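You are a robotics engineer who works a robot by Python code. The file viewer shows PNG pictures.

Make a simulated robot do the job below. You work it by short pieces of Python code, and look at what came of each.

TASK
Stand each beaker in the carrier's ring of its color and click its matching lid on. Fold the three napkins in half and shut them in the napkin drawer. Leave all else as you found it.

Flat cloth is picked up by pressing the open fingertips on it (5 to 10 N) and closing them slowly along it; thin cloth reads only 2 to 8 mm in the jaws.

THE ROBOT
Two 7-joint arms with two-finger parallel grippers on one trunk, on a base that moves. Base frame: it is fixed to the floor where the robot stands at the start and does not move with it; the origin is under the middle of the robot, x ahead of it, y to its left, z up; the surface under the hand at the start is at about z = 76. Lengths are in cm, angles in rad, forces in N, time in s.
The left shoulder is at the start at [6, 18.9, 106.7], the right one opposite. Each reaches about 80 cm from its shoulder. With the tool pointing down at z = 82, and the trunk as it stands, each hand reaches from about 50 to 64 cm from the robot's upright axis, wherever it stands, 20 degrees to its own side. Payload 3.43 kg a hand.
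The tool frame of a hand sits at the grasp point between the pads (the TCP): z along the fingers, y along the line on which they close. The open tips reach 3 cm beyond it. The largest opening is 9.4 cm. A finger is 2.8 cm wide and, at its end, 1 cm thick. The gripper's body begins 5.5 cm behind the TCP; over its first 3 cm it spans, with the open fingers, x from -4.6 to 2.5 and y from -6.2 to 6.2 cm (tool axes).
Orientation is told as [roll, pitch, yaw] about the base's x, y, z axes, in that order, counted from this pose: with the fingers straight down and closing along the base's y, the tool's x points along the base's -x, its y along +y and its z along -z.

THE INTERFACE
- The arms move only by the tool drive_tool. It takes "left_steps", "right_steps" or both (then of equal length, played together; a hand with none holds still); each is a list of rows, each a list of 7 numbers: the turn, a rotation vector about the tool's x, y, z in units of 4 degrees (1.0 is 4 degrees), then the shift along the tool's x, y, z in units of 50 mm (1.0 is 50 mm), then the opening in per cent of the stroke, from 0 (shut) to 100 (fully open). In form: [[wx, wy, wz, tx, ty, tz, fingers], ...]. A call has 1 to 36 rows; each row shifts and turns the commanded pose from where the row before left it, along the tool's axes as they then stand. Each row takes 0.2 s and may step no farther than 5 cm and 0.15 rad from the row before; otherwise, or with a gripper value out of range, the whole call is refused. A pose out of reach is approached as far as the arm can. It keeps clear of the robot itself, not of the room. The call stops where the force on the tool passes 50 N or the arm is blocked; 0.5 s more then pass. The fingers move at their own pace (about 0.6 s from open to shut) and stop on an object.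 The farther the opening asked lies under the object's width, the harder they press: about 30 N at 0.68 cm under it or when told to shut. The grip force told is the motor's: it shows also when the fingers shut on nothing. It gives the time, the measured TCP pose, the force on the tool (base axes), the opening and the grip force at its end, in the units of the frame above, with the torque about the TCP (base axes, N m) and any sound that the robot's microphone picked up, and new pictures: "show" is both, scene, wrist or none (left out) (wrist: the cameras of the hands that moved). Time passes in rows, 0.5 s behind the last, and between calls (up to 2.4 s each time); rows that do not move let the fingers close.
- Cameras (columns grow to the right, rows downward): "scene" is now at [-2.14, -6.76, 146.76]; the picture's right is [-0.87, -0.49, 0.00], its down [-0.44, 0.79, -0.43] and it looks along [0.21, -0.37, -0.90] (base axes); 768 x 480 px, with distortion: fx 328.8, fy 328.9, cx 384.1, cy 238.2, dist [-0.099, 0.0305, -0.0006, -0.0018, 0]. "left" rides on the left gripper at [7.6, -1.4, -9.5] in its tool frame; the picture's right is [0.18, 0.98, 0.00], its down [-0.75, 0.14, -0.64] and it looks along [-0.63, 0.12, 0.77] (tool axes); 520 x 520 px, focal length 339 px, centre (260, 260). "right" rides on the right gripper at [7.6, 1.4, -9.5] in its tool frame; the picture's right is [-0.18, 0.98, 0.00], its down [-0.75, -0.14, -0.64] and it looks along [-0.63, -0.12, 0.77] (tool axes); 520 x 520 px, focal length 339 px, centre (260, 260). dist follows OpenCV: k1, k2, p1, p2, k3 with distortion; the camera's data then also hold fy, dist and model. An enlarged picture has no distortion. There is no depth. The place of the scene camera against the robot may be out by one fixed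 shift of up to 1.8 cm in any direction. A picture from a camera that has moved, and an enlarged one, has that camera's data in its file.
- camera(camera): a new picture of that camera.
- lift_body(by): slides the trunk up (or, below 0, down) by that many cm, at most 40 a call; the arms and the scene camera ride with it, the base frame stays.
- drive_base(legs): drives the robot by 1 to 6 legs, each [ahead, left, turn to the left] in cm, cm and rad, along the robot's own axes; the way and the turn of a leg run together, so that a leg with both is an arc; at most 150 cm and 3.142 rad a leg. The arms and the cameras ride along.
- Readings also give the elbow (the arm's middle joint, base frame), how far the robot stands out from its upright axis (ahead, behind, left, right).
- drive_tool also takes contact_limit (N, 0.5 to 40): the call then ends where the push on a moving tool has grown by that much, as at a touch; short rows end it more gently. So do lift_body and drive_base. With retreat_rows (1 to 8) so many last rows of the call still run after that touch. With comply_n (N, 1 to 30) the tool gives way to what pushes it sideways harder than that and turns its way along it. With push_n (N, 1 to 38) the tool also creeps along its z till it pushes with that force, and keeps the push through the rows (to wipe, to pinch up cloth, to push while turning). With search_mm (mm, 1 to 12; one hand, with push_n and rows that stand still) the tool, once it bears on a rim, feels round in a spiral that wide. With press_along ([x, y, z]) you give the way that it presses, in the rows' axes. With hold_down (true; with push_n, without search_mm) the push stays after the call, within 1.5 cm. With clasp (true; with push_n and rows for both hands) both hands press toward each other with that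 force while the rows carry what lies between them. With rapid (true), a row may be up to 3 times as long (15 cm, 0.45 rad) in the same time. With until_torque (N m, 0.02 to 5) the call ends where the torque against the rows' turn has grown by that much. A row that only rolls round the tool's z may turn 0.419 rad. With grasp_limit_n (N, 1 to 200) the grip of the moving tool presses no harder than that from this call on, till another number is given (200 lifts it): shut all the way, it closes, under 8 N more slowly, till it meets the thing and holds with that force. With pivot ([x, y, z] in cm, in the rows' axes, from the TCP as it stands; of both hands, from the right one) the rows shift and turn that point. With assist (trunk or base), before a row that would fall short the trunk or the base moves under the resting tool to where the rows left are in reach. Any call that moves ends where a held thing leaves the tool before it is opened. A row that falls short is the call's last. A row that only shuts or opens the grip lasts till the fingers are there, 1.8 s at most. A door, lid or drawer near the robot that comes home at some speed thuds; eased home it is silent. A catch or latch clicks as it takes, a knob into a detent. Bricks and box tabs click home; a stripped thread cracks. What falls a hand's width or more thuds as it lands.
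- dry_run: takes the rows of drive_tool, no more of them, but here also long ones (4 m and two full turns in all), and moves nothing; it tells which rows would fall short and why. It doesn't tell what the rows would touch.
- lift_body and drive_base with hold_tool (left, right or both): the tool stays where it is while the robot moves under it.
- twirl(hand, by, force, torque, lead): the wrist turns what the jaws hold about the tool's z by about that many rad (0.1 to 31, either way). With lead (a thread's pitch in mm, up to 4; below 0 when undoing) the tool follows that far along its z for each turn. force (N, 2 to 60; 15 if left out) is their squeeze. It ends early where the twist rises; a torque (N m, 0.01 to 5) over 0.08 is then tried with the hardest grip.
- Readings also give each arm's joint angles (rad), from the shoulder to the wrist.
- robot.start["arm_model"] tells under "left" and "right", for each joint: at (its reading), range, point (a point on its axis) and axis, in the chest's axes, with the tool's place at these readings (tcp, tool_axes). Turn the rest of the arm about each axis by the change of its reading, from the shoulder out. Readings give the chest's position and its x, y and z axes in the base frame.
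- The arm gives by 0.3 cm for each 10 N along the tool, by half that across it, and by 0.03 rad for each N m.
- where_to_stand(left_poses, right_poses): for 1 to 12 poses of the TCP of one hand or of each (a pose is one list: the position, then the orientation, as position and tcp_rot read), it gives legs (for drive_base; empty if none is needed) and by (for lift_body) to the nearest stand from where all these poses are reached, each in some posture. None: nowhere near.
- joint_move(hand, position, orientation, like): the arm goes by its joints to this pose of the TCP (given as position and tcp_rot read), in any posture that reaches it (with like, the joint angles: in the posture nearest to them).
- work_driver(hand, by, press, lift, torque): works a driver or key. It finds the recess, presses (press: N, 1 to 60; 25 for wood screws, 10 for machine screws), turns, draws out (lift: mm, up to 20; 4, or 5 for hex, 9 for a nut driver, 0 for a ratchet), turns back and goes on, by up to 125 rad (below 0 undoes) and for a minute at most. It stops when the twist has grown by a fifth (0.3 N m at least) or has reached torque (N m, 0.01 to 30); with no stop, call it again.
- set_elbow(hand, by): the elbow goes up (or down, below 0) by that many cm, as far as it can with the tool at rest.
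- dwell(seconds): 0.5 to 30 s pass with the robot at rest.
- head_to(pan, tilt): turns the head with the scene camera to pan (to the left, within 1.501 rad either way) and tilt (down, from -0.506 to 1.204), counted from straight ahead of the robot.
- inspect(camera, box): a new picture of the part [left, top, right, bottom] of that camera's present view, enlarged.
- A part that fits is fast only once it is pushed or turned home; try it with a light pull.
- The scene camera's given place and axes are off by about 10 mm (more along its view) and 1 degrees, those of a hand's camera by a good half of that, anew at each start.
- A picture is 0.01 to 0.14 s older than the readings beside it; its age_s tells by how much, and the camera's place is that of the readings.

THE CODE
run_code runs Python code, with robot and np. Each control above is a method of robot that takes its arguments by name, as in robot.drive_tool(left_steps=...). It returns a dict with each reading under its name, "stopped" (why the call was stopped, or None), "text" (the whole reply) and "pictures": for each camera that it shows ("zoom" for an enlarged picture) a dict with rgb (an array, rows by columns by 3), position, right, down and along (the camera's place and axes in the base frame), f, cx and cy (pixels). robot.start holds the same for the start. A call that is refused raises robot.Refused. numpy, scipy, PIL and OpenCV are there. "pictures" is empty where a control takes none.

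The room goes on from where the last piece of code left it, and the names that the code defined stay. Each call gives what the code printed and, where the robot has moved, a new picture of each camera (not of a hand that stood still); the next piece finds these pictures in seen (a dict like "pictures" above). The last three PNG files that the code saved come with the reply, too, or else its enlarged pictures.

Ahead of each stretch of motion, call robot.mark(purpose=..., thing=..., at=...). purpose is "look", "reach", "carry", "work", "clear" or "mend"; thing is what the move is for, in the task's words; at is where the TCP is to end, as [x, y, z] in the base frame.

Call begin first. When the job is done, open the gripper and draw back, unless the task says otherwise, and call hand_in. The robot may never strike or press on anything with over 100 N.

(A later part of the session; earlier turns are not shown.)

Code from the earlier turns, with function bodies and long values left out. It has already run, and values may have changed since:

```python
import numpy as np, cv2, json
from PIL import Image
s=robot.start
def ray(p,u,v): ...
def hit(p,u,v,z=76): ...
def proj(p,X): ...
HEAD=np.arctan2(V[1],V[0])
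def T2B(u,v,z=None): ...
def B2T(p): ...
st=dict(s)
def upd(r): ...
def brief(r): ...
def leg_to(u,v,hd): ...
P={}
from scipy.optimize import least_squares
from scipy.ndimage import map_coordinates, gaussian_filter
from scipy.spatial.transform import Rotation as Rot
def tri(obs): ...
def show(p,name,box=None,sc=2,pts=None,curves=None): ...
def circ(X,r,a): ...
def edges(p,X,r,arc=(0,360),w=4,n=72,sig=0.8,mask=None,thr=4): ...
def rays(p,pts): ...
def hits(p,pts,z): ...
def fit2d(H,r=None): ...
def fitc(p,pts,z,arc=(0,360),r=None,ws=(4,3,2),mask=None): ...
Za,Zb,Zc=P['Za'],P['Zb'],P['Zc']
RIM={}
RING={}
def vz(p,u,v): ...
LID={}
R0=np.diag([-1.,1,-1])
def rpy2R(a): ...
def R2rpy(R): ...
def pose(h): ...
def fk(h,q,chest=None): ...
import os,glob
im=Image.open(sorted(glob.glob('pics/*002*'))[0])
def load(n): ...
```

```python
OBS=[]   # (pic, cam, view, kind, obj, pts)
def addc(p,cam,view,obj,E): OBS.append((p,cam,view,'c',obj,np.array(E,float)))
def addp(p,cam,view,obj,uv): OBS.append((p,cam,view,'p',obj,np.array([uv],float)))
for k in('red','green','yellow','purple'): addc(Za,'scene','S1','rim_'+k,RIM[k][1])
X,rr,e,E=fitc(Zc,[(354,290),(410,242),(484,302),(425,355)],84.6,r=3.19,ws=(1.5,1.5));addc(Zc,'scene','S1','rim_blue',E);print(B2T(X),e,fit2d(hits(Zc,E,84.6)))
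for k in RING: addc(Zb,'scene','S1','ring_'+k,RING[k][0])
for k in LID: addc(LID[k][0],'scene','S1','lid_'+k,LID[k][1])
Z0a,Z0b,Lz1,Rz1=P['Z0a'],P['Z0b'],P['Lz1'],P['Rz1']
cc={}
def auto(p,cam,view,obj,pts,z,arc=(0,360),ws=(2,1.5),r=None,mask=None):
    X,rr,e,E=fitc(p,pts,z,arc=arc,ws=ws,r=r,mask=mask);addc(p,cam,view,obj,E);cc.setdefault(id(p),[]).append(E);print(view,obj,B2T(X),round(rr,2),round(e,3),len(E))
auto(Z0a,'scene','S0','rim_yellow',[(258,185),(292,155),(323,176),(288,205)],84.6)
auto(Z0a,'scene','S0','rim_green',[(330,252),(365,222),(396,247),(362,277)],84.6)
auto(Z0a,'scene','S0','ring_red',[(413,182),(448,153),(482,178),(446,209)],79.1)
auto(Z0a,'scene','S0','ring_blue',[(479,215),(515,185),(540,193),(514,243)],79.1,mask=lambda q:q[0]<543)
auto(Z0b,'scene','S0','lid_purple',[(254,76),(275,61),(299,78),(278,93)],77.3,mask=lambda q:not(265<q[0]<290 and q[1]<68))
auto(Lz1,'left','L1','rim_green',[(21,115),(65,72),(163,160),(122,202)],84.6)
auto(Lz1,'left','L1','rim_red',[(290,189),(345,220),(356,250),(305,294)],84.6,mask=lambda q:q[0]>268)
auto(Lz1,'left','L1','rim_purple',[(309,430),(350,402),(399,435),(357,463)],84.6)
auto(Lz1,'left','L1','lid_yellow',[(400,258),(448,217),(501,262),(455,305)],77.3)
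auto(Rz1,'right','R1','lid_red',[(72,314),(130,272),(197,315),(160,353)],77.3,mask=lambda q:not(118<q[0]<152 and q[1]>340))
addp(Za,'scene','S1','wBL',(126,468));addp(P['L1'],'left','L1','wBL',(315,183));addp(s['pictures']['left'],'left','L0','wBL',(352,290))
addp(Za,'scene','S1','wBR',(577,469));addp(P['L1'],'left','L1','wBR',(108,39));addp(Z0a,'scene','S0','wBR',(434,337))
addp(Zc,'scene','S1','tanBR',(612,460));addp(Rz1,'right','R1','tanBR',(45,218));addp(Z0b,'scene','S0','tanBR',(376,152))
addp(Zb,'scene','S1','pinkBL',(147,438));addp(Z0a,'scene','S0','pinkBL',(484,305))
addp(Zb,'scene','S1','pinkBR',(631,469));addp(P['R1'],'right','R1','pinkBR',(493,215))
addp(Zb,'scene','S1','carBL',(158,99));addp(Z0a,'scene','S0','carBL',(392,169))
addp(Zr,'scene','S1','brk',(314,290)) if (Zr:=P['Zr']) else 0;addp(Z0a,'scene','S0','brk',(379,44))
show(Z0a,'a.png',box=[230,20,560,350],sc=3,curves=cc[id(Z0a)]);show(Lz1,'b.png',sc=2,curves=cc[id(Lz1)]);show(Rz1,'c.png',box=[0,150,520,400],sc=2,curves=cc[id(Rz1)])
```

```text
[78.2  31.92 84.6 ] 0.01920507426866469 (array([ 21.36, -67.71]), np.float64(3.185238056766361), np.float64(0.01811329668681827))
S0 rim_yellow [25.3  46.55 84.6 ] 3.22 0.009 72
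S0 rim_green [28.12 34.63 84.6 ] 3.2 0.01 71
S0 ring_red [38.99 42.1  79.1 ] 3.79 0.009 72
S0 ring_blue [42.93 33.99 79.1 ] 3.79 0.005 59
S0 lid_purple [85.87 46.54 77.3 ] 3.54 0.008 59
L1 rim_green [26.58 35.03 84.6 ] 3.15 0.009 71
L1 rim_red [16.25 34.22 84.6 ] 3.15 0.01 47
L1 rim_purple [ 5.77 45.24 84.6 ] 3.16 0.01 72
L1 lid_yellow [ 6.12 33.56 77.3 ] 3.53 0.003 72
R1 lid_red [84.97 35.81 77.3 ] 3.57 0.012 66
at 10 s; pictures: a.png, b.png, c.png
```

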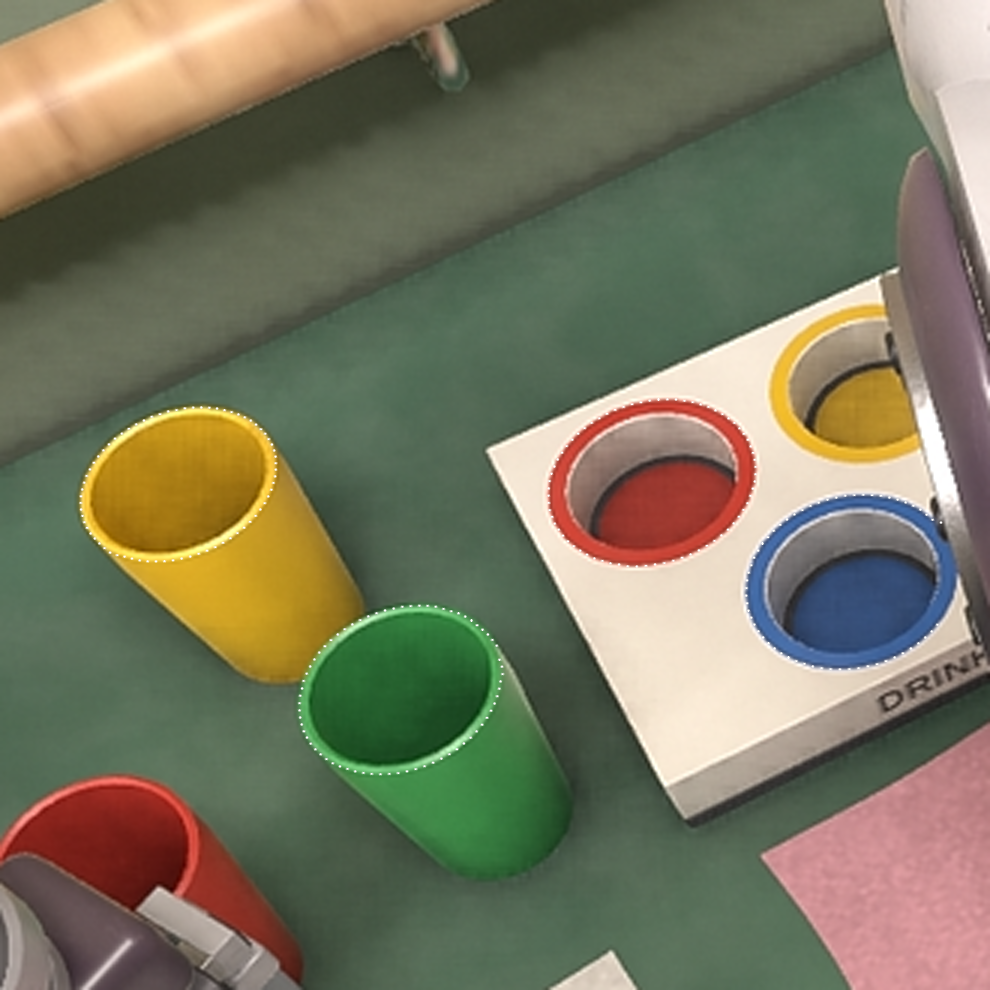

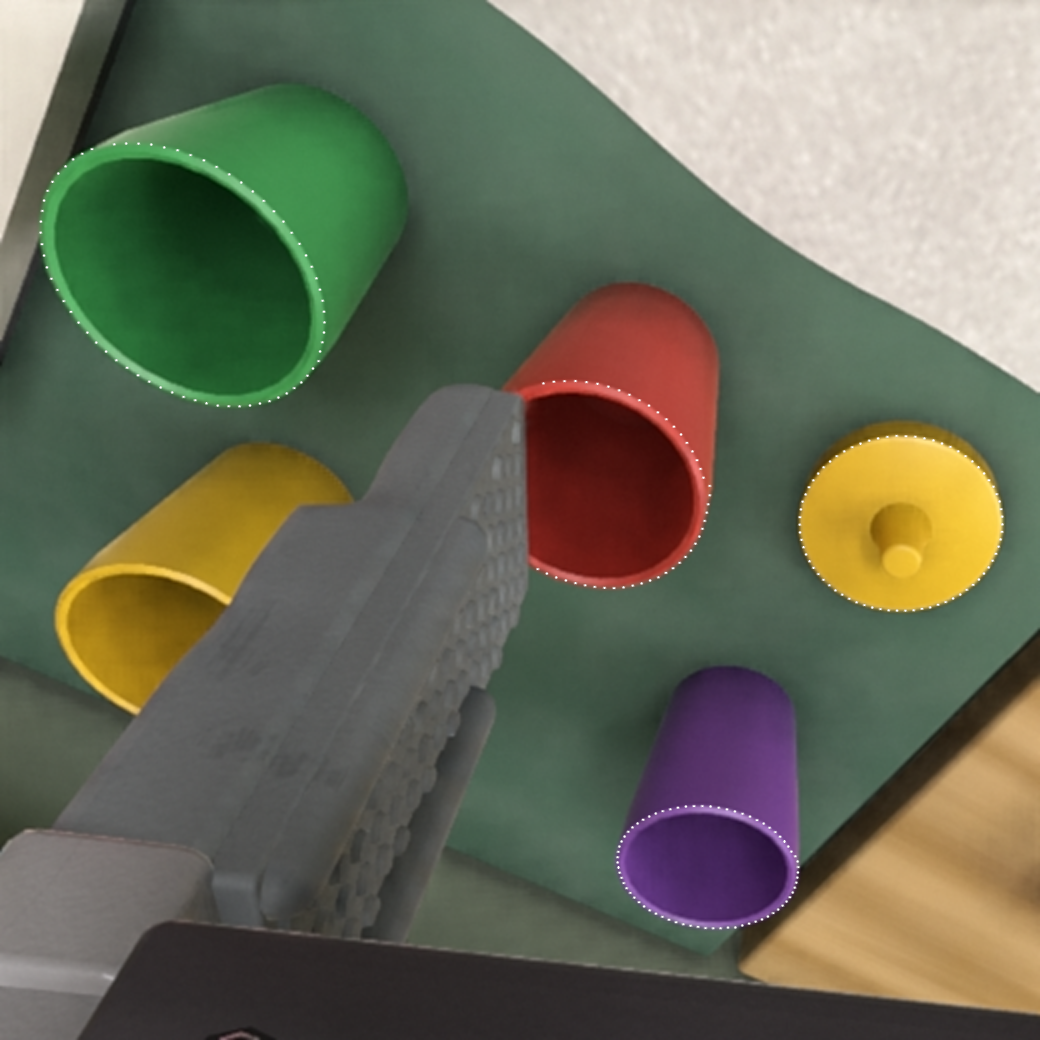

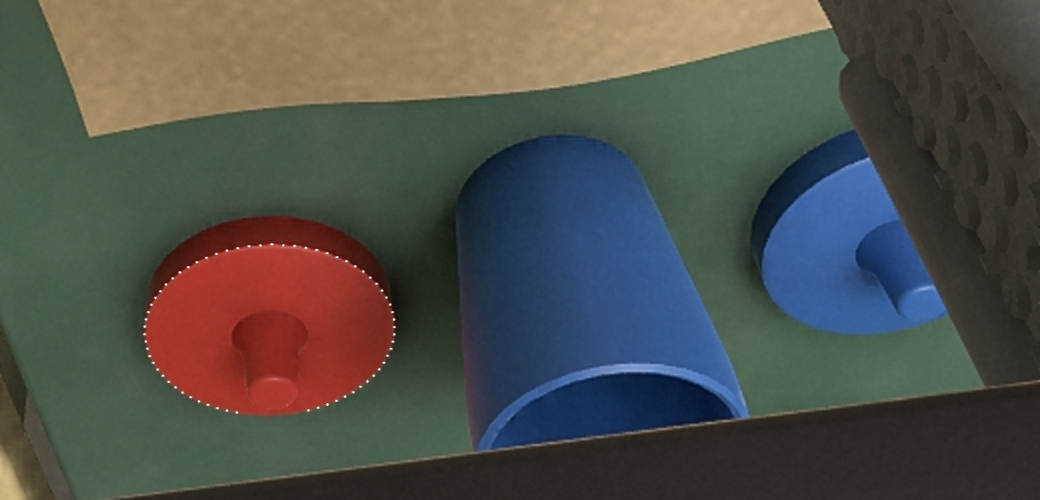

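```python
TOOL={'L1':pose('left'),'R1':pose('right'),'L0':(np.array(s['left_position']),rpy2R(s['left_tcp_rot']))}
def tile(p,pts,name,h=20,sc=6):
    ims=[]
    for (u,v) in pts:
        M=np.array([[sc,0,-(u-h)*sc],[0,sc,-(v-h)*sc]],float)
        im=cv2.warpAffine(p['rgb'],M,(2*h*sc,2*h*sc),flags=cv2.INTER_CUBIC)
        im=np.clip(im.astype(float)*1.6,0,255).astype(np.uint8)
        cv2.drawMarker(im,(h*sc,h*sc),(0,255,255),cv2.MARKER_CROSS,10,1);ims.append(im)
    return np.hstack(ims)
Lp=[(66,368),(172,378),(399,399),(483,408),(150,175),(377,212)]
Rp=[(38,405),(132,395),(392,366),(510,353),(147,199),(386,155)]
Sp=[(353,345),(395,330),(489,296),(527,283),(413,424),(610,350)]
Image.fromarray(np.vstack([tile(P['L1'],Lp,''),tile(P['R1'],Rp,''),tile(P['Zh'],Sp,'')])).save('a.png')
for p,pts,v in((P['L1'],Lp,'L1'),(P['R1'],Rp,'R1')):
    t,R=TOOL[v]
    for (u,vv),zz in zip(pts,[None]*4+[3,3]):
        o,d=ray(p,u,vv);o=R.T@(o-t);d=R.T@d
        print(v,o+d*((2.5-o[0])/d[0] if zz is None else (zz-o[2])/d[2]))
```

```text
L1 [ 2.5  -3.55 -6.59]
L1 [ 2.5  -1.93 -6.58]
L1 [ 2.5   1.98 -6.55]
L1 [ 2.5   3.59 -6.56]
L1 [ 0.83 -4.64  3.  ]
L1 [0.89 4.93 3.  ]
R1 [ 2.5  -3.69 -6.43]
R1 [ 2.5  -1.86 -6.42]
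R1 [ 2.5   2.6  -6.37]
R1 [ 2.5   4.4  -6.35]
R1 [ 1.52 -4.55  3.  ]
R1 [1.63 5.14 3.  ]
at 10 s; pictures: a.png
```

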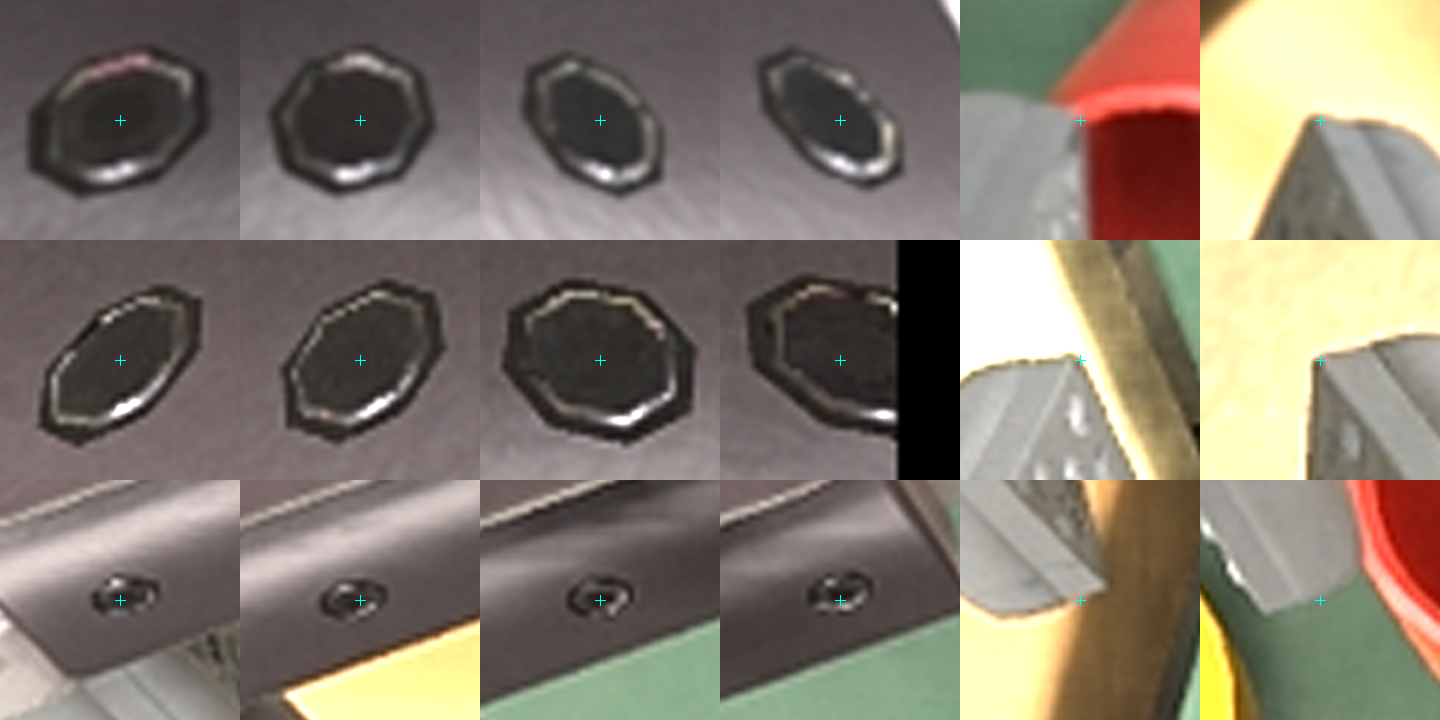

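```python
def addt(p,cam,view,tview,name,uv): OBS.append((p,cam,view,'t',(tview,name),np.array([uv],float)))
names=['s-2','s-1','s+1','s+2','f-','f+']
Lp=[(65.8,368.2),(171,378),(398,399.3),(481.5,407.5),(150,174),(376,211.5)]
Rp=[(38,405.5),(132.5,395),(392,365.8),(511,353),(146.5,198.3),(385,154.5)]
Sp=[(527,282),(489,295.5),(394,330.3),(354,344.3),(601.5,352),(417,421.5)]
for n,a,b,c in zip(names,Lp,Rp,Sp):
    addt(P['L1'],'left','L1','L1',n,a);addt(P['R1'],'right','R1','R1',n,b);addt(P['Zh'],'scene','S1','L1',n,c)
NAT={'scene':328.8,'left':339.4,'right':339.4}
def corr(p,x,dv=np.zeros(3)):
    C=np.c_[p['right'],p['down'],p['along']];C2=C@Rot.from_rotvec(x[:3]).as_matrix()
    q={k:v for k,v in p.items()};q['position']=np.array(p['position'])+C@x[3:6]+dv;q['right'],q['down'],q['along']=C2.T;return q
PAR={}
def BA(verbose=True):
    pri={}
    for c,k in(('scene',1),('left',.6),('right',.6)): pri['cam_'+c]=(np.zeros(6),np.r_[[.012*k]*3,[.7*k]*3])
    pri['zt']=(np.array([76.]),np.array([.6]))
    pri['h']=(np.array([8.6,3.1,1.2,8.9]),np.array([.4,.3,.2,.4]));pri['r']=(np.array([3.18,3.78,3.55]),np.array([.1,.1,.1]))
    pri['scr']=(np.array([2.5,2.1,3.8,-6.5]),np.array([.1,.5,.5,.5]));pri['tip']=(np.array([1.,4.7,3.]),np.array([.4,.08,.08]))
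    for p,cam,view,kind,obj,pts in OBS:
        pri.setdefault('v_'+view,(np.zeros(3),np.ones(3)*(.1 if cam=='scene' else .1)))
        if cam!='scene': pri.setdefault('arm_'+cam,(np.zeros(3),np.ones(3)*.2))
        if kind=='c' and obj not in pri:
            z={'rim':84.6,'ring':79.1,'lid':77.3,'set':84.9}[obj.split('_')[0]];pri[obj]=(fit2d(hits(p,pts,z))[0],np.ones(2)*20)
        if kind=='p' and obj not in pri:
            z=79.1 if obj.startswith('car') else 85 if obj=='brk' else 76.1
            pri[obj]=(hit(p,*pts[0],z),np.ones(3)*20)
    keys=list(pri);idx={};n=0
    for k in keys: idx[k]=slice(n,n+len(pri[k][0]));n+=len(pri[k][0])
    x0=np.concatenate([pri[k][0] for k in keys]);sg=np.concatenate([pri[k][1] for k in keys])
    def voff(g,view):
        o=g('v_'+view)
        if view[0]=='L':o=o+g('arm_left')
        if view[0]=='R':o=o+g('arm_right')
        return o
    def res(x,lab=None):
        g=lambda k:x[idx[k]];out=[(x-x0)/sg];zt=g('zt')[0]
        for p,cam,view,kind,obj,pts in OBS:
            q=corr({k:v for k,v in p.items() if k[0]!='_' and k!='rgb'},g('cam_'+cam),voff(g,view));sc=NAT[cam]/p['f']
            if kind=='c':
                i={'rim':0,'ring':1,'lid':2,'set':3}[obj.split('_')[0]];z=zt+g('h')[i];r=g('r')[i%3]
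                pp=pts[::max(1,len(pts)//18)]
                H=hits(q,pp,z);e=(np.linalg.norm(H[:,:2]-g(obj),axis=1)-r)*NAT[cam]/np.linalg.norm(H-q['position'],axis=1)/(.3 if cam=='scene' else .6)
            elif kind=='p':
                X=g(obj);e=(proj(q,X)[0]-pts[0])*sc/(.3 if cam=='scene' else .7)
                if obj.startswith('car'): e=np.r_[e,(X[2]-zt-g('h')[1])/.03]
                elif obj!='brk': e=np.r_[e,(X[2]-zt-.15)/.1]
            else:
                tv,nm=obj;sgn=1 if nm[1]=='+' else -1;S_=g('scr');T_=g('tip')
                Xt=np.array([S_[0],sgn*S_[int(nm[2])],S_[3]]) if nm[0]=='s' else np.array([T_[0],sgn*T_[1],T_[2]])
                t,R=TOOL[tv];e=(proj(q,t+R@Xt+voff(g,tv))[0]-pts[0])*sc/(.4 if cam=='scene' else 1.)
            out.append(e)
            if lab is not None: lab.append((view,obj,np.sqrt(np.mean(e**2))))
        return np.concatenate(out)
    xi=x0.copy()
    for k in keys:
        if k in PAR: xi[idx[k]]=PAR[k]
    o=least_squares(res,xi,loss='soft_l1',x_scale=np.minimum(sg,.5),max_nfev=25)
    cov=np.linalg.inv(o.jac.T@o.jac);sd=np.sqrt(np.diag(cov))
    for k in keys:
        PAR[k]=o.x[idx[k]]
        if verbose:
            v=PAR[k]
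            if k.startswith('cam'): print(k,np.degrees(v[:3]),v[3:],'+-',np.degrees(sd[idx[k]][:3]),sd[idx[k]][3:])
            elif k.split('_')[0] in('rim','ring','lid','set') or k=='brk': print(k,B2T(v),'+-',sd[idx[k]])
            elif not k[-2:] in('BL','BR'): print(k,v,'+-',sd[idx[k]])
    lab=[];res(o.x,lab);print('worst',sorted([(round(e,1),v,str(ob)) for v,ob,e in lab])[-6:])
import time;t0=time.time();BA();print(time.time()-t0)
def cal(p,cam): return corr(p,PAR['cam_'+cam])
```

```text
cam_scene [ 0.52 -0.16 -0.63] [-0.27  0.36  0.87] +- [0.1  0.14 0.18] [0.29 0.28 0.38]
cam_left [ 0.07 -0.31  0.44] [ 0.03 -0.43 -0.5 ] +- [0.11 0.17 0.15] [0.04 0.14 0.16]
cam_right [-0.1   0.27  0.64] [-0.38  0.02  0.2 ] +- [0.23 0.22 0.16] [0.04 0.14 0.15]
zt [76.] +- [0.26]
h [8.54 3.28 1.28 8.9 ] +- [0.14 0.15 0.13 0.4 ]
r [3.18 3.77 3.55] +- [0.02 0.02 0.02]
scr [ 2.59  2.16  3.92 -6.36] +- [0.14 0.03 0.05 0.15]
tip [1.53 4.79 2.99] +- [0.16 0.05 0.08]
v_S1 [-0.02  0.13 -0.06] +- [0.1  0.17 0.11]
rim_red [17.54 33.98] +- [0.31 0.23]
rim_green [27.97 34.7 ] +- [0.31 0.22]
rim_yellow [25.03 46.52] +- [0.34 0.24]
rim_purple [ 7.04 45.19] +- [0.36 0.27]
rim_blue [77.42 32.79] +- [0.35 0.27]
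ring_red [38.68 42.2 ] +- [0.33 0.22]
ring_yellow [47.47 41.76] +- [0.33 0.23]
ring_green [56.26 41.32] +- [0.34 0.24]
ring_blue [42.68 34.2 ] +- [0.31 0.21]
ring_purple [51.46 33.76] +- [0.32 0.22]
lid_green [70.03 47.16] +- [0.36 0.27]
lid_purple [85.47 47.63] +- [0.39 0.32]
lid_blue [68.36 34.88] +- [0.34 0.24]
lid_red [85.67 35.15] +- [0.37 0.29]
lid_yellow [ 7.33 33.35] +- [0.32 0.26]
v_S0 [-0.02 -0.11  0.03] +- [0.1  0.15 0.09]
v_L1 [ 0.   -0.    0.11] +- [0.09 0.09 0.14]
arm_left [-0.23 -0.74  0.02] +- [0.28 0.25 0.17]
v_R1 [-0.12 -0.01 -0.01] +- [0.2 0.1 0.1]
arm_right [-0.73 -0.06 -0.02] +- [0.43 0.2  0.17]
v_L0 [-0.05 -0.08 -0.1 ] +- [0.11 0.11 0.14]
brk [39.93 56.45 86.59] +- [0.96 0.56 0.9 ]
worst [(np.float64(0.7), 'S0', 'brk'), (np.float64(0.7), 'S0', 'wBR'), (np.float64(0.7), 'S1', 'pinkBR'), (np.float64(0.8), 'R1', "('R1', 's+2')"), (np.float64(1.2), 'L1', "('L1', 'f+')"), (np.float64(2.6), 'S1', 'brk')]
6.22490668296814
at 10 s; pictures: none, as the robot has not moved
```

```python
robot.mark(purpose='reach',thing='red beaker',at=list(map(float,T2B(14.6,29.5,103))))
r=brief(robot.drive_base(legs=[[7,0,0]]))
print(B2T(r['robot x, y, heading'][:2]),r['robot x, y, heading'],r['stands out'])
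P['S2']=r['pictures']['scene']
P['L2']=robot.camera(camera='left')['pictures']['left'];P['R2']=robot.camera(camera='right')['pictures']['right']
TOOL['L2']=pose('left');TOOL['R2']=pose('right')
```

```text
stopped: None | t 11.1
left T [ 14.56  29.88 102.97] rot [0.005, 0.011, 0.021] F [0.6, 0.1, -0.4] w 9.4 gf 0.0
right T [81.63 18.42 97.62] rot [-0.002, 0.002, -0.44] F [0.2, -0.1, 0.1] w 9.4 gf 0.0
[47.28 -5.59] [1.04, -23.55, -0.437] [41.0, 26.0, 38.0, 41.0]
at 11 s; pictures: scene, right, left
```

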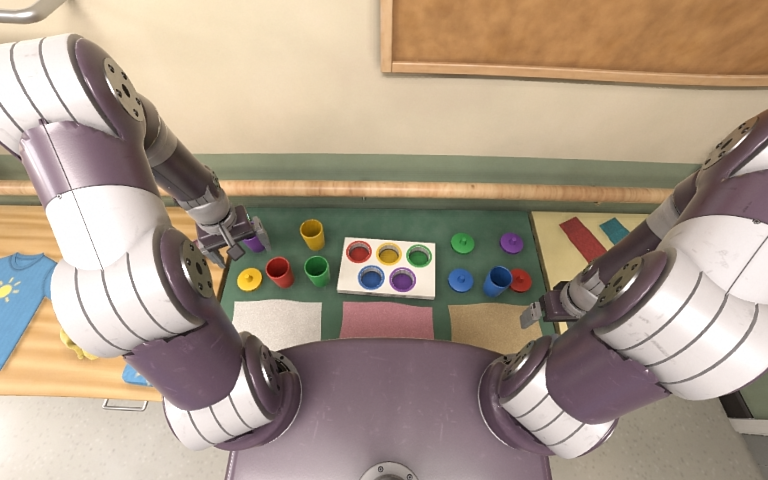

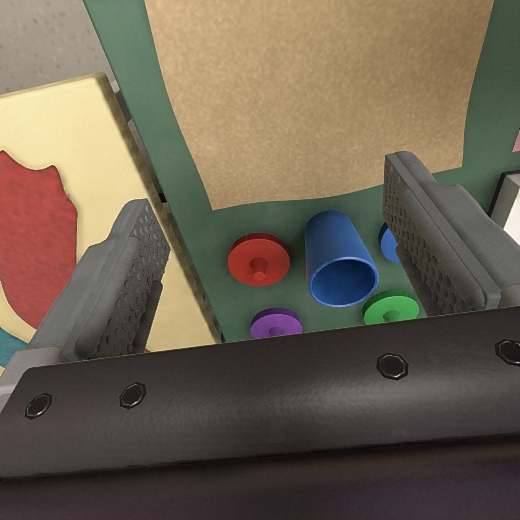

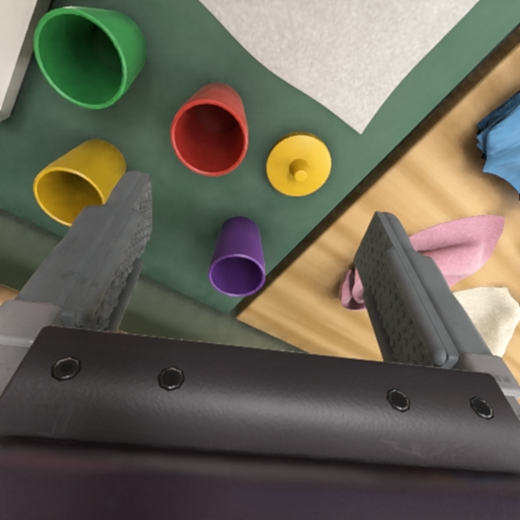

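```python
def vis(cam,X,extra=()):
    if cam=='scene':return True
    t,R=pose(cam);w=st[cam+'_grip_width']/2
    o=np.array([7.6,-1.4 if cam=='left' else 1.4,-9.5])+(np.array([.6,-.4,-.1]) if cam=='left' else np.array([-.1,-.4,.15]))*0
    o=R.T@(CAMPOS[cam]-t);d=R.T@(X-t)-o
    for lo,hi in [([-1.7,w-.25,-6],[1.7,w+1.3,3.2]),([-1.7,-w-1.3,-6],[1.7,-w+.25,3.2]),([-1.7,w-.25,-6],[1.8,w+2.2,1.3]),([-1.7,-w-2.2,-6],[1.8,-w+.25,1.3]),([-5,-7,-9],[2.7,7,-5.2])]:
        t1=(np.array(lo)-o)/d;t2=(np.array(hi)-o)/d
        a=np.minimum(t1,t2).max();b=np.maximum(t1,t2).min()
        if a<b and a<1 and b>0:return False
    return True
CAMPOS={}
def objzr(obj):
    i={'rim':0,'ring':1,'lid':2,'set':3}[obj.split('_')[0]];return PAR['zt'][0]+PAR['h'][i],PAR['r'][i%3]
def zoomat(cam,full,X,r,pad=1.35):
    q=proj(cal(full,cam),circ(X,r,np.linspace(0,6.28,24)));c=(q.max(0)+q.min(0))/2;h=max((q.max(0)-q.min(0)).max()/2*pad,44)
    H,W=full['rgb'].shape[:2];hx=h*(W/H)
    hx=min(hx,W/2);h=min(h,H/2)
    c=[np.clip(c[0],hx,W-hx),np.clip(c[1],h,H-h)]
    return robot.inspect(camera=cam,box=[int(c[0]-hx),int(c[1]-h),int(c[0]+hx),int(c[1]+h)])['pictures']['zoom']
TILES=[]
def measure(cam,full,X,r,keep=None,free=False,ws=(9,5,3,2.5),zoom=True):
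    X=np.array(X,float)
    p=zoomat(cam,full,X,r) if zoom else full
    q=cal(p,cam);CAMPOS[cam]=q['position'];z=X[2]
    def mask(uv):
        H=hits(q,[uv],z)[0]
        return vis(cam,H) and (keep is None or keep(H))
    c=X[:2];rr=r
    for w in ws:
        E=edges(q,np.r_[c,z],rr,w=w,mask=mask,sig=1.2,thr=1.5);H=hits(q,E,z)
        o=least_squares(lambda x:np.linalg.norm(H[:,:2]-x[:2],axis=1)-(x[2] if free else r),np.r_[c,rr],loss='cauchy',f_scale=.03)
        c=o.x[:2];rr=o.x[2] if free else r
    ok=abs(o.fun)<.08;E=E[ok];c2,r2,e2=fit2d(hits(q,E,z))
    im=p['rgb'].copy()
    for a in E: cv2.circle(im,(int(a[0]*16),int(a[1]*16)),24,(255,255,255),-1,cv2.LINE_AA,4)
    if im.shape[1]>im.shape[0]: k=(im.shape[1]-im.shape[0])//2;im=im[:,k:k+im.shape[0]]
    TILES.append(cv2.resize(im,(400,400),interpolation=cv2.INTER_AREA))
    return dict(X=np.r_[c,z],r=rr,E=E,p=p,free=(c2,r2),n=len(E),e=e2)
def flush(name='m.png',cols=4):
    while len(TILES)%cols and len(TILES)>cols: TILES.append(np.zeros_like(TILES[0]))
    rows=[np.hstack(TILES[i:i+cols]) for i in range(0,len(TILES),cols)]
    Image.fromarray(np.vstack(rows)).save(name);TILES.clear()
def observe(cam,view,full,obj,keep=None,add=True,**k):
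    z,r=objzr(obj);off=PAR.get('arm_'+cam,np.zeros(3))
    m=measure(cam,full,np.r_[PAR[obj],z]-off,r,keep,**k)
    print(view,obj,'told frame',B2T(m['X']),'free r %.2f'%m['free'][1],B2T(m['free'][0]),'n',m['n'],'e %.3f'%m['e'])
    if add and m['n']>15: addc({kk:v for kk,v in m['p'].items() if kk[0]!='_'},cam,view,obj,m['E'])
    return m
for o in('rim_red','rim_green','rim_yellow','rim_purple','lid_yellow'): observe('left','L2',P['L2'],o)
for o in('rim_blue','lid_red','lid_green','lid_purple'): observe('right','R2',P['R2'],o)
for o in('rim_red','ring_green','lid_purple'): observe('scene','S2',P['S2'],o)
flush()
```

```text
L2 rim_red told frame [16.77 33.85 84.52] free r 3.18 [16.77 33.85] n 72 e 0.003
L2 rim_green told frame [27.16 34.57 84.52] free r 3.18 [27.16 34.57] n 67 e 0.003
L2 rim_yellow told frame [24.2  46.34 84.52] free r 3.17 [24.22 46.33] n 35 e 0.004
L2 rim_purple told frame [ 6.29 45.04 84.52] free r 3.17 [ 6.29 45.04] n 70 e 0.009
L2 lid_yellow told frame [ 6.54 33.23 77.26] free r 3.54 [ 6.54 33.23] n 72 e 0.004
R2 rim_blue told frame [77.09 33.35 84.56] free r 3.16 [77.09 33.37] n 32 e 0.015
R2 lid_red told frame [85.17 35.91 77.31] free r 3.56 [85.17 35.91] n 72 e 0.003
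R2 lid_green told frame [69.55 47.93 77.31] free r 3.53 [69.55 47.9 ] n 16 e 0.004
R2 lid_purple told frame [85.   48.44 77.31] free r 3.54 [85.   48.43] n 16 e 0.004
S2 rim_red told frame [17.47 33.83 84.54] free r 3.16 [17.48 33.85] n 36 e 0.029
S2 ring_green told frame [56.32 41.43 79.28] free r 3.77 [56.32 41.43] n 72 e 0.004
S2 lid_purple told frame [85.56 47.76 77.28] free r 3.55 [85.56 47.76] n 72 e 0.003
at 11 s; pictures: m.png
```

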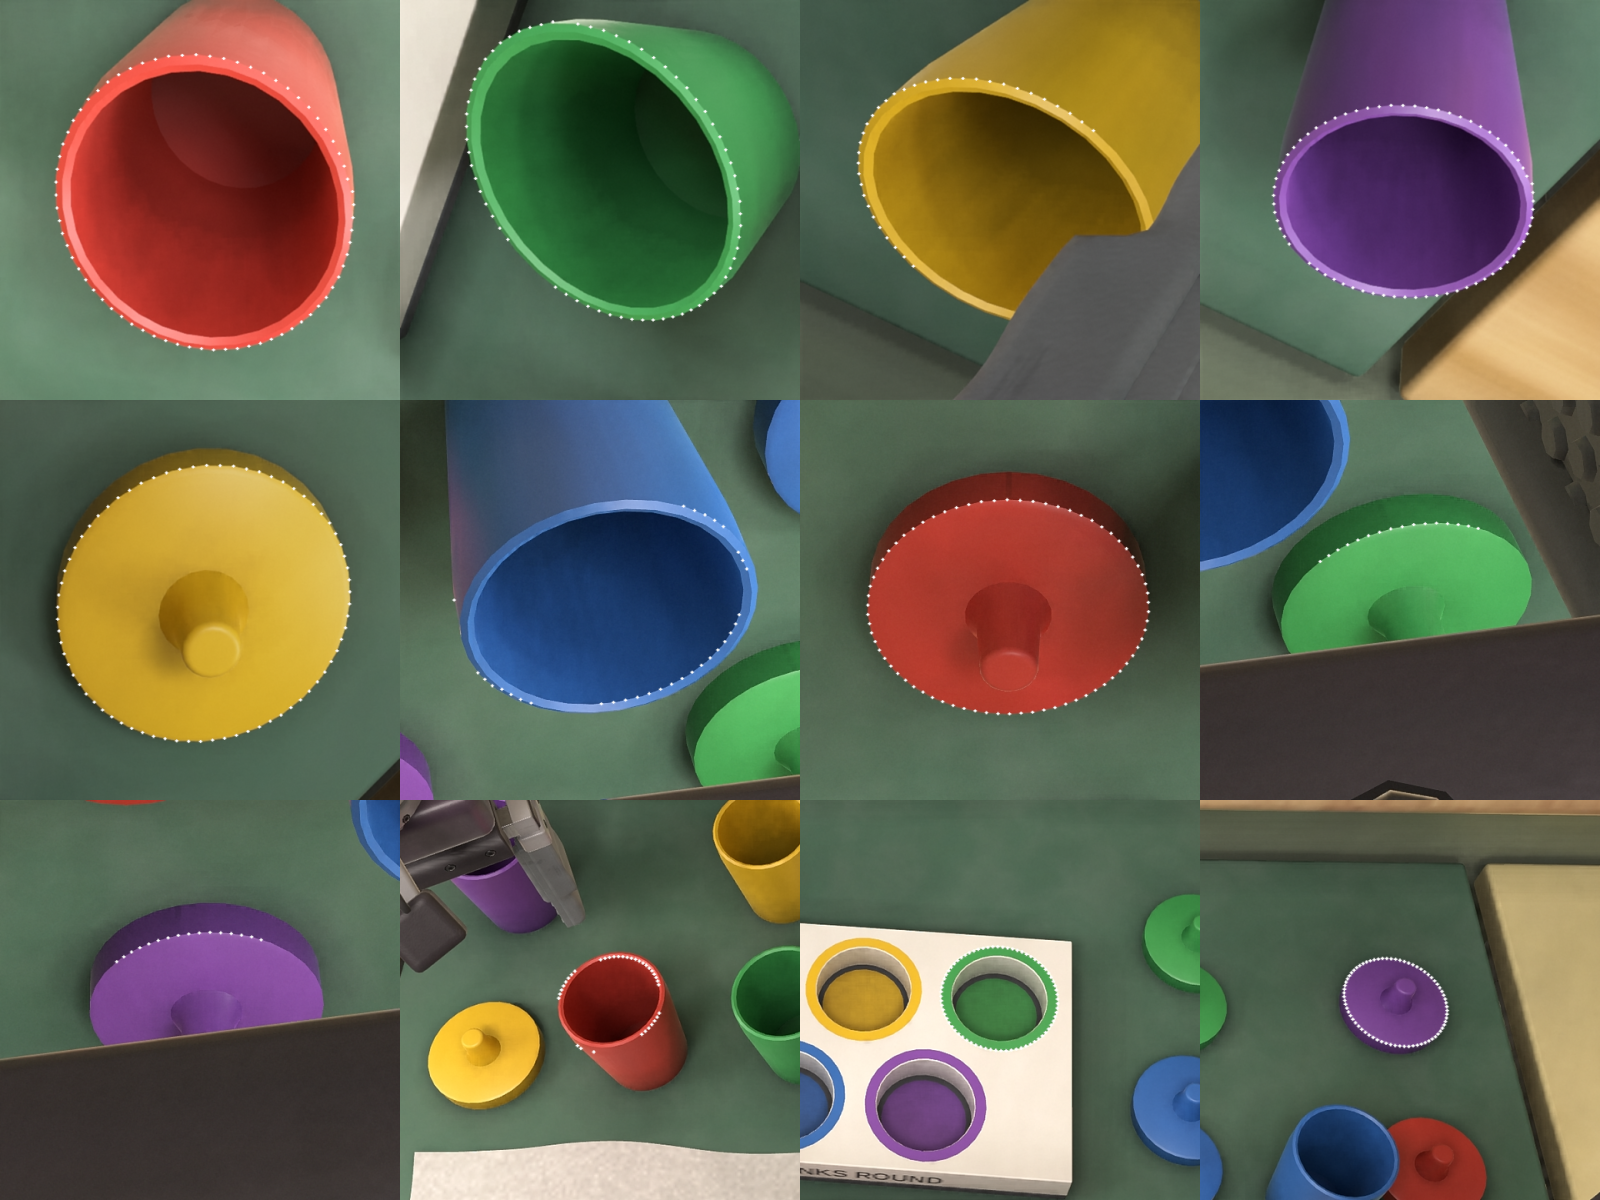

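```python
OBS[:]=[o for o in OBS if not((o[2]=='R2' and o[4]=='rim_blue') or (o[2]=='S2' and o[4]=='rim_red'))]
from scipy.spatial.transform import Slerp
def RT(yaw_deg,tilt_deg=0,roll_deg=0):
    # yaw against the table; tilt>0: fingers point ahead (away from the robot)
    return Rot.from_euler('z',HEAD+np.radians(yaw_deg)).as_matrix()@Rot.from_euler('y',-np.radians(tilt_deg)).as_matrix()@Rot.from_euler('x',np.radians(roll_deg)).as_matrix()@R0
def pct(w): return float(np.clip(w/9.4*100,0,100))
GRIP={'left':100.,'right':100.}
def dense(h,wps,start=None,blend=4):
    p0,Ra=start if start is not None else pose(h)
    W=[(p0,Ra,GRIP[h])]
    for w in wps:
        p=np.array(w[0],float);R=w[1] if len(w)>1 and w[1] is not None else W[-1][1];g=w[2] if len(w)>2 and w[2] is not None else W[-1][2]
        W.append((p,R,g))
    n=len(W);Ps=np.array([w[0] for w in W]);Ls=np.linalg.norm(np.diff(Ps,axis=0),axis=1)
    ss=np.linspace(0,n-1,(n-1)*100+1);pos=np.stack([np.interp(ss,np.arange(n),Ps[:,k]) for k in range(3)],1)
    for i in range(1,n-1):
        if min(Ls[i-1],Ls[i])<1e-3: continue
        bl=blend[i-1] if isinstance(blend,(list,tuple)) else blend
        a=min(bl/Ls[i-1],.5 if i>1 else .9);b=min(bl/Ls[i],.5 if i<n-2 else .9)
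        if a<=0 or b<=0: continue
        A=Ps[i]+a*(Ps[i-1]-Ps[i]);B=Ps[i]+b*(Ps[i+1]-Ps[i]);m=(ss>=i-a)&(ss<=i+b)
        t=np.where(ss[m]<i,.5*(ss[m]-i+a)/a,.5+.5*(ss[m]-i)/b)[:,None];pos[m]=(1-t)**2*A+2*t*(1-t)*Ps[i]+t**2*B
    Rs=Slerp(np.arange(n),Rot.from_matrix([w[1] for w in W]))(ss);gs=np.interp(ss,np.arange(n),[w[2] for w in W])
    return pos,Rs,gs
def sample(h,wps,v=4.,n=None,start=None,blend=4,ease=(2.0,2.5),wmax=.125):
    pos,Rs,gs=dense(h,wps,start,blend)
    ds=np.maximum(np.linalg.norm(np.diff(pos,axis=0),axis=1)/v,(Rs[:-1].inv()*Rs[1:]).magnitude()/wmax)+1e-7
    S=np.r_[0,np.cumsum(ds)];T=S[-1]
    sm=(S[:-1]+S[1:])/2
    sp=np.minimum(1,np.minimum(np.sqrt(2*(sm+.03)/ease[0]),np.sqrt(2*(T-sm+.03)/ease[1])))
    tt=np.r_[0,np.cumsum(ds/sp)]
    N=max(int(np.ceil(tt[-1])),1)
    if n is not None: N=max(N,n)
    k=np.interp(np.linspace(0,tt[-1],N+1),tt,np.arange(len(tt)))
    P_=np.stack([np.interp(k,np.arange(len(pos)),pos[:,j]) for j in range(3)],1)
    R_=Slerp(np.arange(len(pos)),Rs)(np.clip(k,0,len(pos)-1)).as_matrix();g=np.interp(k,np.arange(len(pos)),gs)
    return P_,R_,g
def torows(P_,R_,g):
    rows=[]
    for i in range(1,len(P_)):
        w=Rot.from_matrix(R_[i-1].T@R_[i]).as_rotvec();t=R_[i-1].T@(P_[i]-P_[i-1])
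        rows.append([float(x) for x in np.r_[np.degrees(w)/4,t/5,np.clip(g[i],0,100)]])
    return rows
def still(g,n=1): return [[0.,0,0,0,0,0,float(g)] for _ in range(n)]
def plan(h,wps,**k): return torows(*sample(h,wps,**k))
def run(left=None,right=None,dry=False,quiet=False,**kw):
    a={}
    if left is not None and right is not None:
        n=max(len(left),len(right));left=left+still(left[-1][6],n-len(left));right=right+still(right[-1][6],n-len(right))
    if left is not None:a['left_steps']=left
    if right is not None:a['right_steps']=right
    if dry:
        t=robot.dry_run(**a)['text'];print('dry:',t,{k:len(v) for k,v in a.items()});return 'every row is in reach' in t
    r=robot.drive_tool(**a,**kw);upd(r)
    for h,x in(('left',left),('right',right)):
        if x is not None:
            GRIP[h]=x[-1][6]
            if not quiet: print(h,'n',len(x),'T',B2T(r[h+'_position']),'rot',np.round(np.array(r[h+'_tcp_rot'])-[0,0,HEAD],3).tolist(),'F',r[h+'_ft_force'],'w',r[h+'_grip_width'],'gf',r[h+'_finger_force'])
    extra={k:v for k,v in r.items() if not k.startswith(('left_','right_')) and k not in('text','pictures','trunk travel left (down, up)','robot x, y, heading','stands out','chest position','chest axes','head pan, tilt')}
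    if not quiet or r['stopped']: print('   ',extra)
    global last;last=r
    return r
def go(h,wps,check=True,v=4.,blend=4,n=None,ease=(2.0,2.5),tail=None,**kw):
    rows=plan(h,wps,v=v,blend=blend,n=n,ease=ease)+(tail or [])
    if check:
        t=robot.dry_run(**{h+'_steps':rows})['text']
        if 'every row is in reach' not in t: raise RuntimeError(t)
    return run(**{h:rows},**kw)
def mark(p,t,at): robot.mark(purpose=p,thing=t,at=[round(float(x),1) for x in at])
def grip(h,w,**kw): return run(**{h:still(pct(w))},**kw)
ZB=84.3
g=T2B(16.78,33.85,ZB)
mark('reach','red beaker',g)
go('left',[(g+[0,0,7],RT(26.4),pct(8.3)),(g,)],blend=5)
```

```text
left n 7 T [16.75 33.64 84.4 ] rot [-0.002, 0.0, 0.46] F [0.0, 0.1, -0.4] w 8.3 gf 0.0
    {'stopped': None, 'clock': 13.4, "left joints allow a turn about the tool's z of": [3.142, -3.316]}
at 13 s; pictures: scene, left
```

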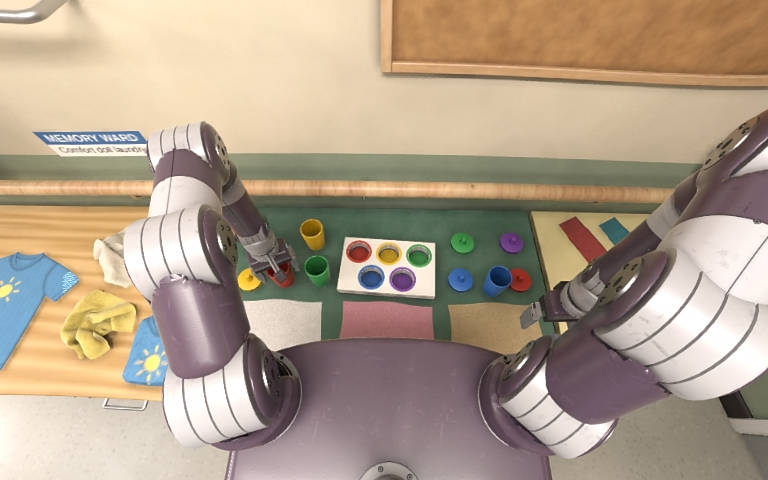

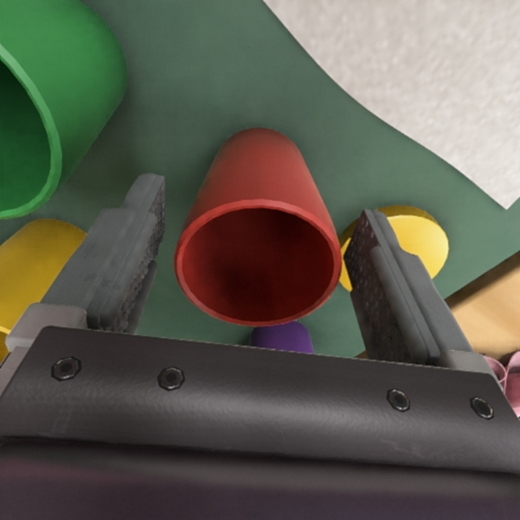

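```python
def gradimg(p,sig=1.2):
    k='_G%.1f'%sig
    if k not in p:
        im=p['rgb'].astype(float);p[k]=np.sqrt(sum(gaussian_filter(im[:,:,c],sig,order=o)**2 for c in range(3) for o in((0,1),(1,0))))
    return p[k]
from scipy.optimize import minimize
def ringfit(cam,full,X,radii,freez=False,keep=None,rng=.6,zr=.6,zoom=True,tilt=False,pad=1.35):
    X=np.array(X,float);p=zoomat(cam,full,X,radii[0],pad) if zoom else full
    q=cal(p,cam);CAMPOS[cam]=q['position'];a=np.linspace(0,2*np.pi,90,endpoint=False)
    def okpts(X):
        out=[]
        for r in radii:
            C=circ(X,r,a);uv=proj(q,C);H,W=p['rgb'].shape[:2]
            m=np.array([vis(cam,c) and (keep is None or keep(c)) for c in C])&(uv[:,0]>4)&(uv[:,0]<W-5)&(uv[:,1]>4)&(uv[:,1]<H-5)
            out.append((C-X)[m])
        return out
    D=np.vstack(okpts(X));Cm=np.c_[q['right'],q['down'],q['along']]
    def score(Y,sig):
        c=(D+Y-q['position'])@Cm;u=c[:,0]/c[:,2]*q['f']+q['cx'];v=c[:,1]/c[:,2]*q['f']+q['cy']
        return np.sqrt(map_coordinates(gradimg(p,sig),[v,u],order=1,mode='nearest')).mean()
    los=(X-q['position'])/(X-q['position'])[2]
    cand=[X+[dx,dy,0]+dz*los for dx in np.arange(-rng,rng+.01,.06) for dy in np.arange(-rng,rng+.01,.06) for dz in(np.arange(-zr,zr+.01,.2) if freez else[0])]
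    Y=cand[int(np.argmax([score(c,2.5) for c in cand]))]
    f=(lambda x:x) if freez else (lambda x:np.r_[x[:2],X[2]])
    x0=Y if freez else Y[:2]
    Y=f(minimize(lambda x:-score(f(x),1.5),x0,method='Nelder-Mead',options=dict(xatol=.003,initial_simplex=np.vstack([x0,x0+.05*np.eye(len(x0))]))).x)
    mask=lambda uv:(lambda H:vis(cam,H) and (keep is None or keep(H)))(hits(q,[uv],Y[2])[0])
    Es=[edges(q,Y,r,w=3,mask=mask,sig=1.2,thr=1.2) for r in radii];Es=[E.reshape(-1,2) for E in Es]
    def res(x):
        Yv=f(x[:3]);nrm=np.r_[x[3:5],1] if tilt else np.array([0,0,1.]);out=[]
        for E,r in zip(Es,radii):
            if len(E)==0:continue
            d=rays(q,E);H=q['position']+d*(((Yv-q['position'])@nrm)/(d@nrm))[:,None];out.append(np.linalg.norm(H-Yv,axis=1)-r)
        return np.concatenate(out)
    o=least_squares(res,np.r_[Y,0,0],loss='cauchy',f_scale=.02);Y=f(o.x[:3])
    im=p['rgb'].copy();nrm=np.r_[o.x[3:5],1] if tilt else np.array([0,0,1.])
    for Dd in okpts(Y):
        if len(Dd)==0:continue
        Dd=Dd.copy();Dd[:,2]=-(Dd[:,:2]@nrm[:2])
        for uv in proj(q,Dd+Y)[::2]: cv2.circle(im,(int(uv[0]*16),int(uv[1]*16)),24,(255,255,255),-1,cv2.LINE_AA,4)
    if im.shape[1]>im.shape[0]: k=(im.shape[1]-im.shape[0])//2;im=im[:,k:k+im.shape[0]]
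    TILES.append(cv2.resize(im,(400,400),interpolation=cv2.INTER_AREA))
    good=[E[abs(np.linalg.norm(hits(q,E,Y[2])[:,:2]-Y[:2],axis=1)-r)<.06] if len(E) else E for E,r in zip(Es,radii)]
    fr=[round(float(np.median(np.linalg.norm(hits(q,E,Y[2])[:,:2]-Y[:2],axis=1))),3) for E in Es if len(E)]
    m=dict(X=Y,E=good[0],p={k:v for k,v in p.items() if k[0]!='_'},n=[len(E) for E in good],e=float(np.median(abs(o.fun))),fr=fr,tilt=np.degrees(o.x[3:5]))
    txt=''
    if cam!='scene': t,R=pose(cam);m['tool']=R.T@(Y-t);txt='in tool %s'%m['tool']
    print(cam,'T',B2T(Y),txt,'n',m['n'],'e %.3f'%m['e'],'radii',fr,('tilt %s'%m['tilt']) if tilt else '')
    return m
RB=(3.18,2.93)
P['L3']=seen['left']
m=ringfit('left',P['L3'],T2B(16.78,33.85,84.52),RB)
m2=ringfit('left',P['L3'],T2B(16.78,33.85,84.52),RB,freez=True)
m3=ringfit('right',P['R2'],T2B(77.0,33.5,84.56),RB)
flush()
```

```text
left T [16.69 33.83 84.52] in tool [-0.2  -0.04 -0.12] n [53, 54] e 0.023 radii [3.17, 2.919] 
left T [16.67 34.01 84.31] in tool [-0.37 -0.09  0.09] n [67, 72] e 0.020 radii [3.198, 2.912] 
right T [76.88 33.57 84.56] in tool [-15.37   4.64  13.16] n [71, 66] e 0.018 radii [3.191, 2.911]
at 13 s; pictures: m.png
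```

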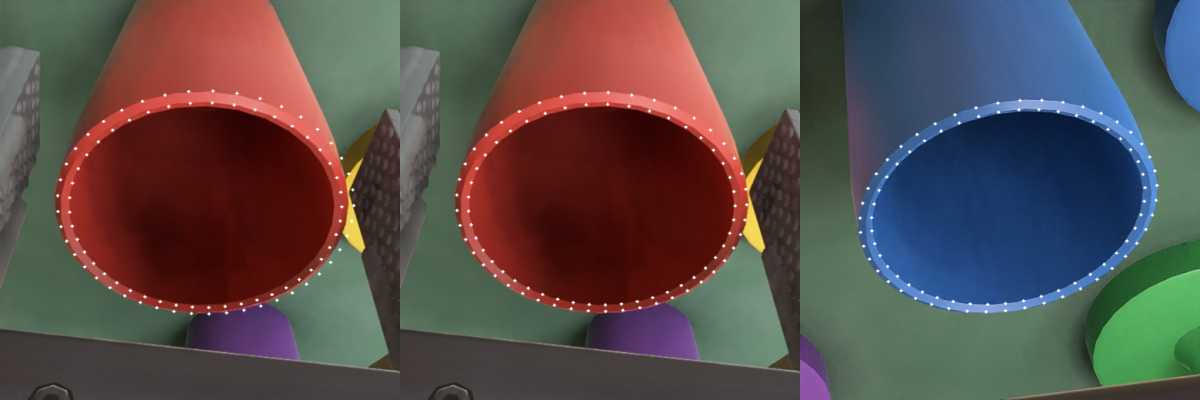

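```python
RB=(3.18,2.895)
addc(m2['p'],'left','L3','rim_red',m2['E']);addc(m3['p'],'right','R2','rim_blue',m3['E'])
def told(h,obj):
    z,r=objzr(obj);return np.r_[PAR[obj],z]-PAR['arm_'+h]
mark('reach','red beaker',pose('left')[0])
grip('left',0,grasp_limit_n=12)
assert 5.5<st['left_grip_width']<6.8
R=RT(26.4);ring=told('left','ring_red');tgt=np.r_[ring[:2],84.6]-R@np.array([-.28,0,0])
mark('carry','red beaker',tgt)
p=pose('left')[0]
go('left',[(np.r_[p[:2],96.5],),(np.r_[tgt[:2],96.5],),(np.r_[tgt[:2],90.5],)],blend=3,v=3.6)
```

```text
left n 1 T [16.82 33.59 84.5 ] rot [-0.002, 0.0, 0.46] F [0.2, 0.0, -0.1] w 6.46 gf 10.7
    {'stopped': None, 'clock': 14.8, "left joints allow a turn about the tool's z of": [3.142, -3.316]}
left n 13 T [38.1  41.87 90.45] rot [0.003, -0.004, 0.462] F [0.0, -0.5, -0.4] w 6.46 gf 10.5
    {'stopped': None, 'clock': 17.9, "left joints allow a turn about the tool's z of": [3.665, -2.269]}
at 18 s; pictures: scene, left
```

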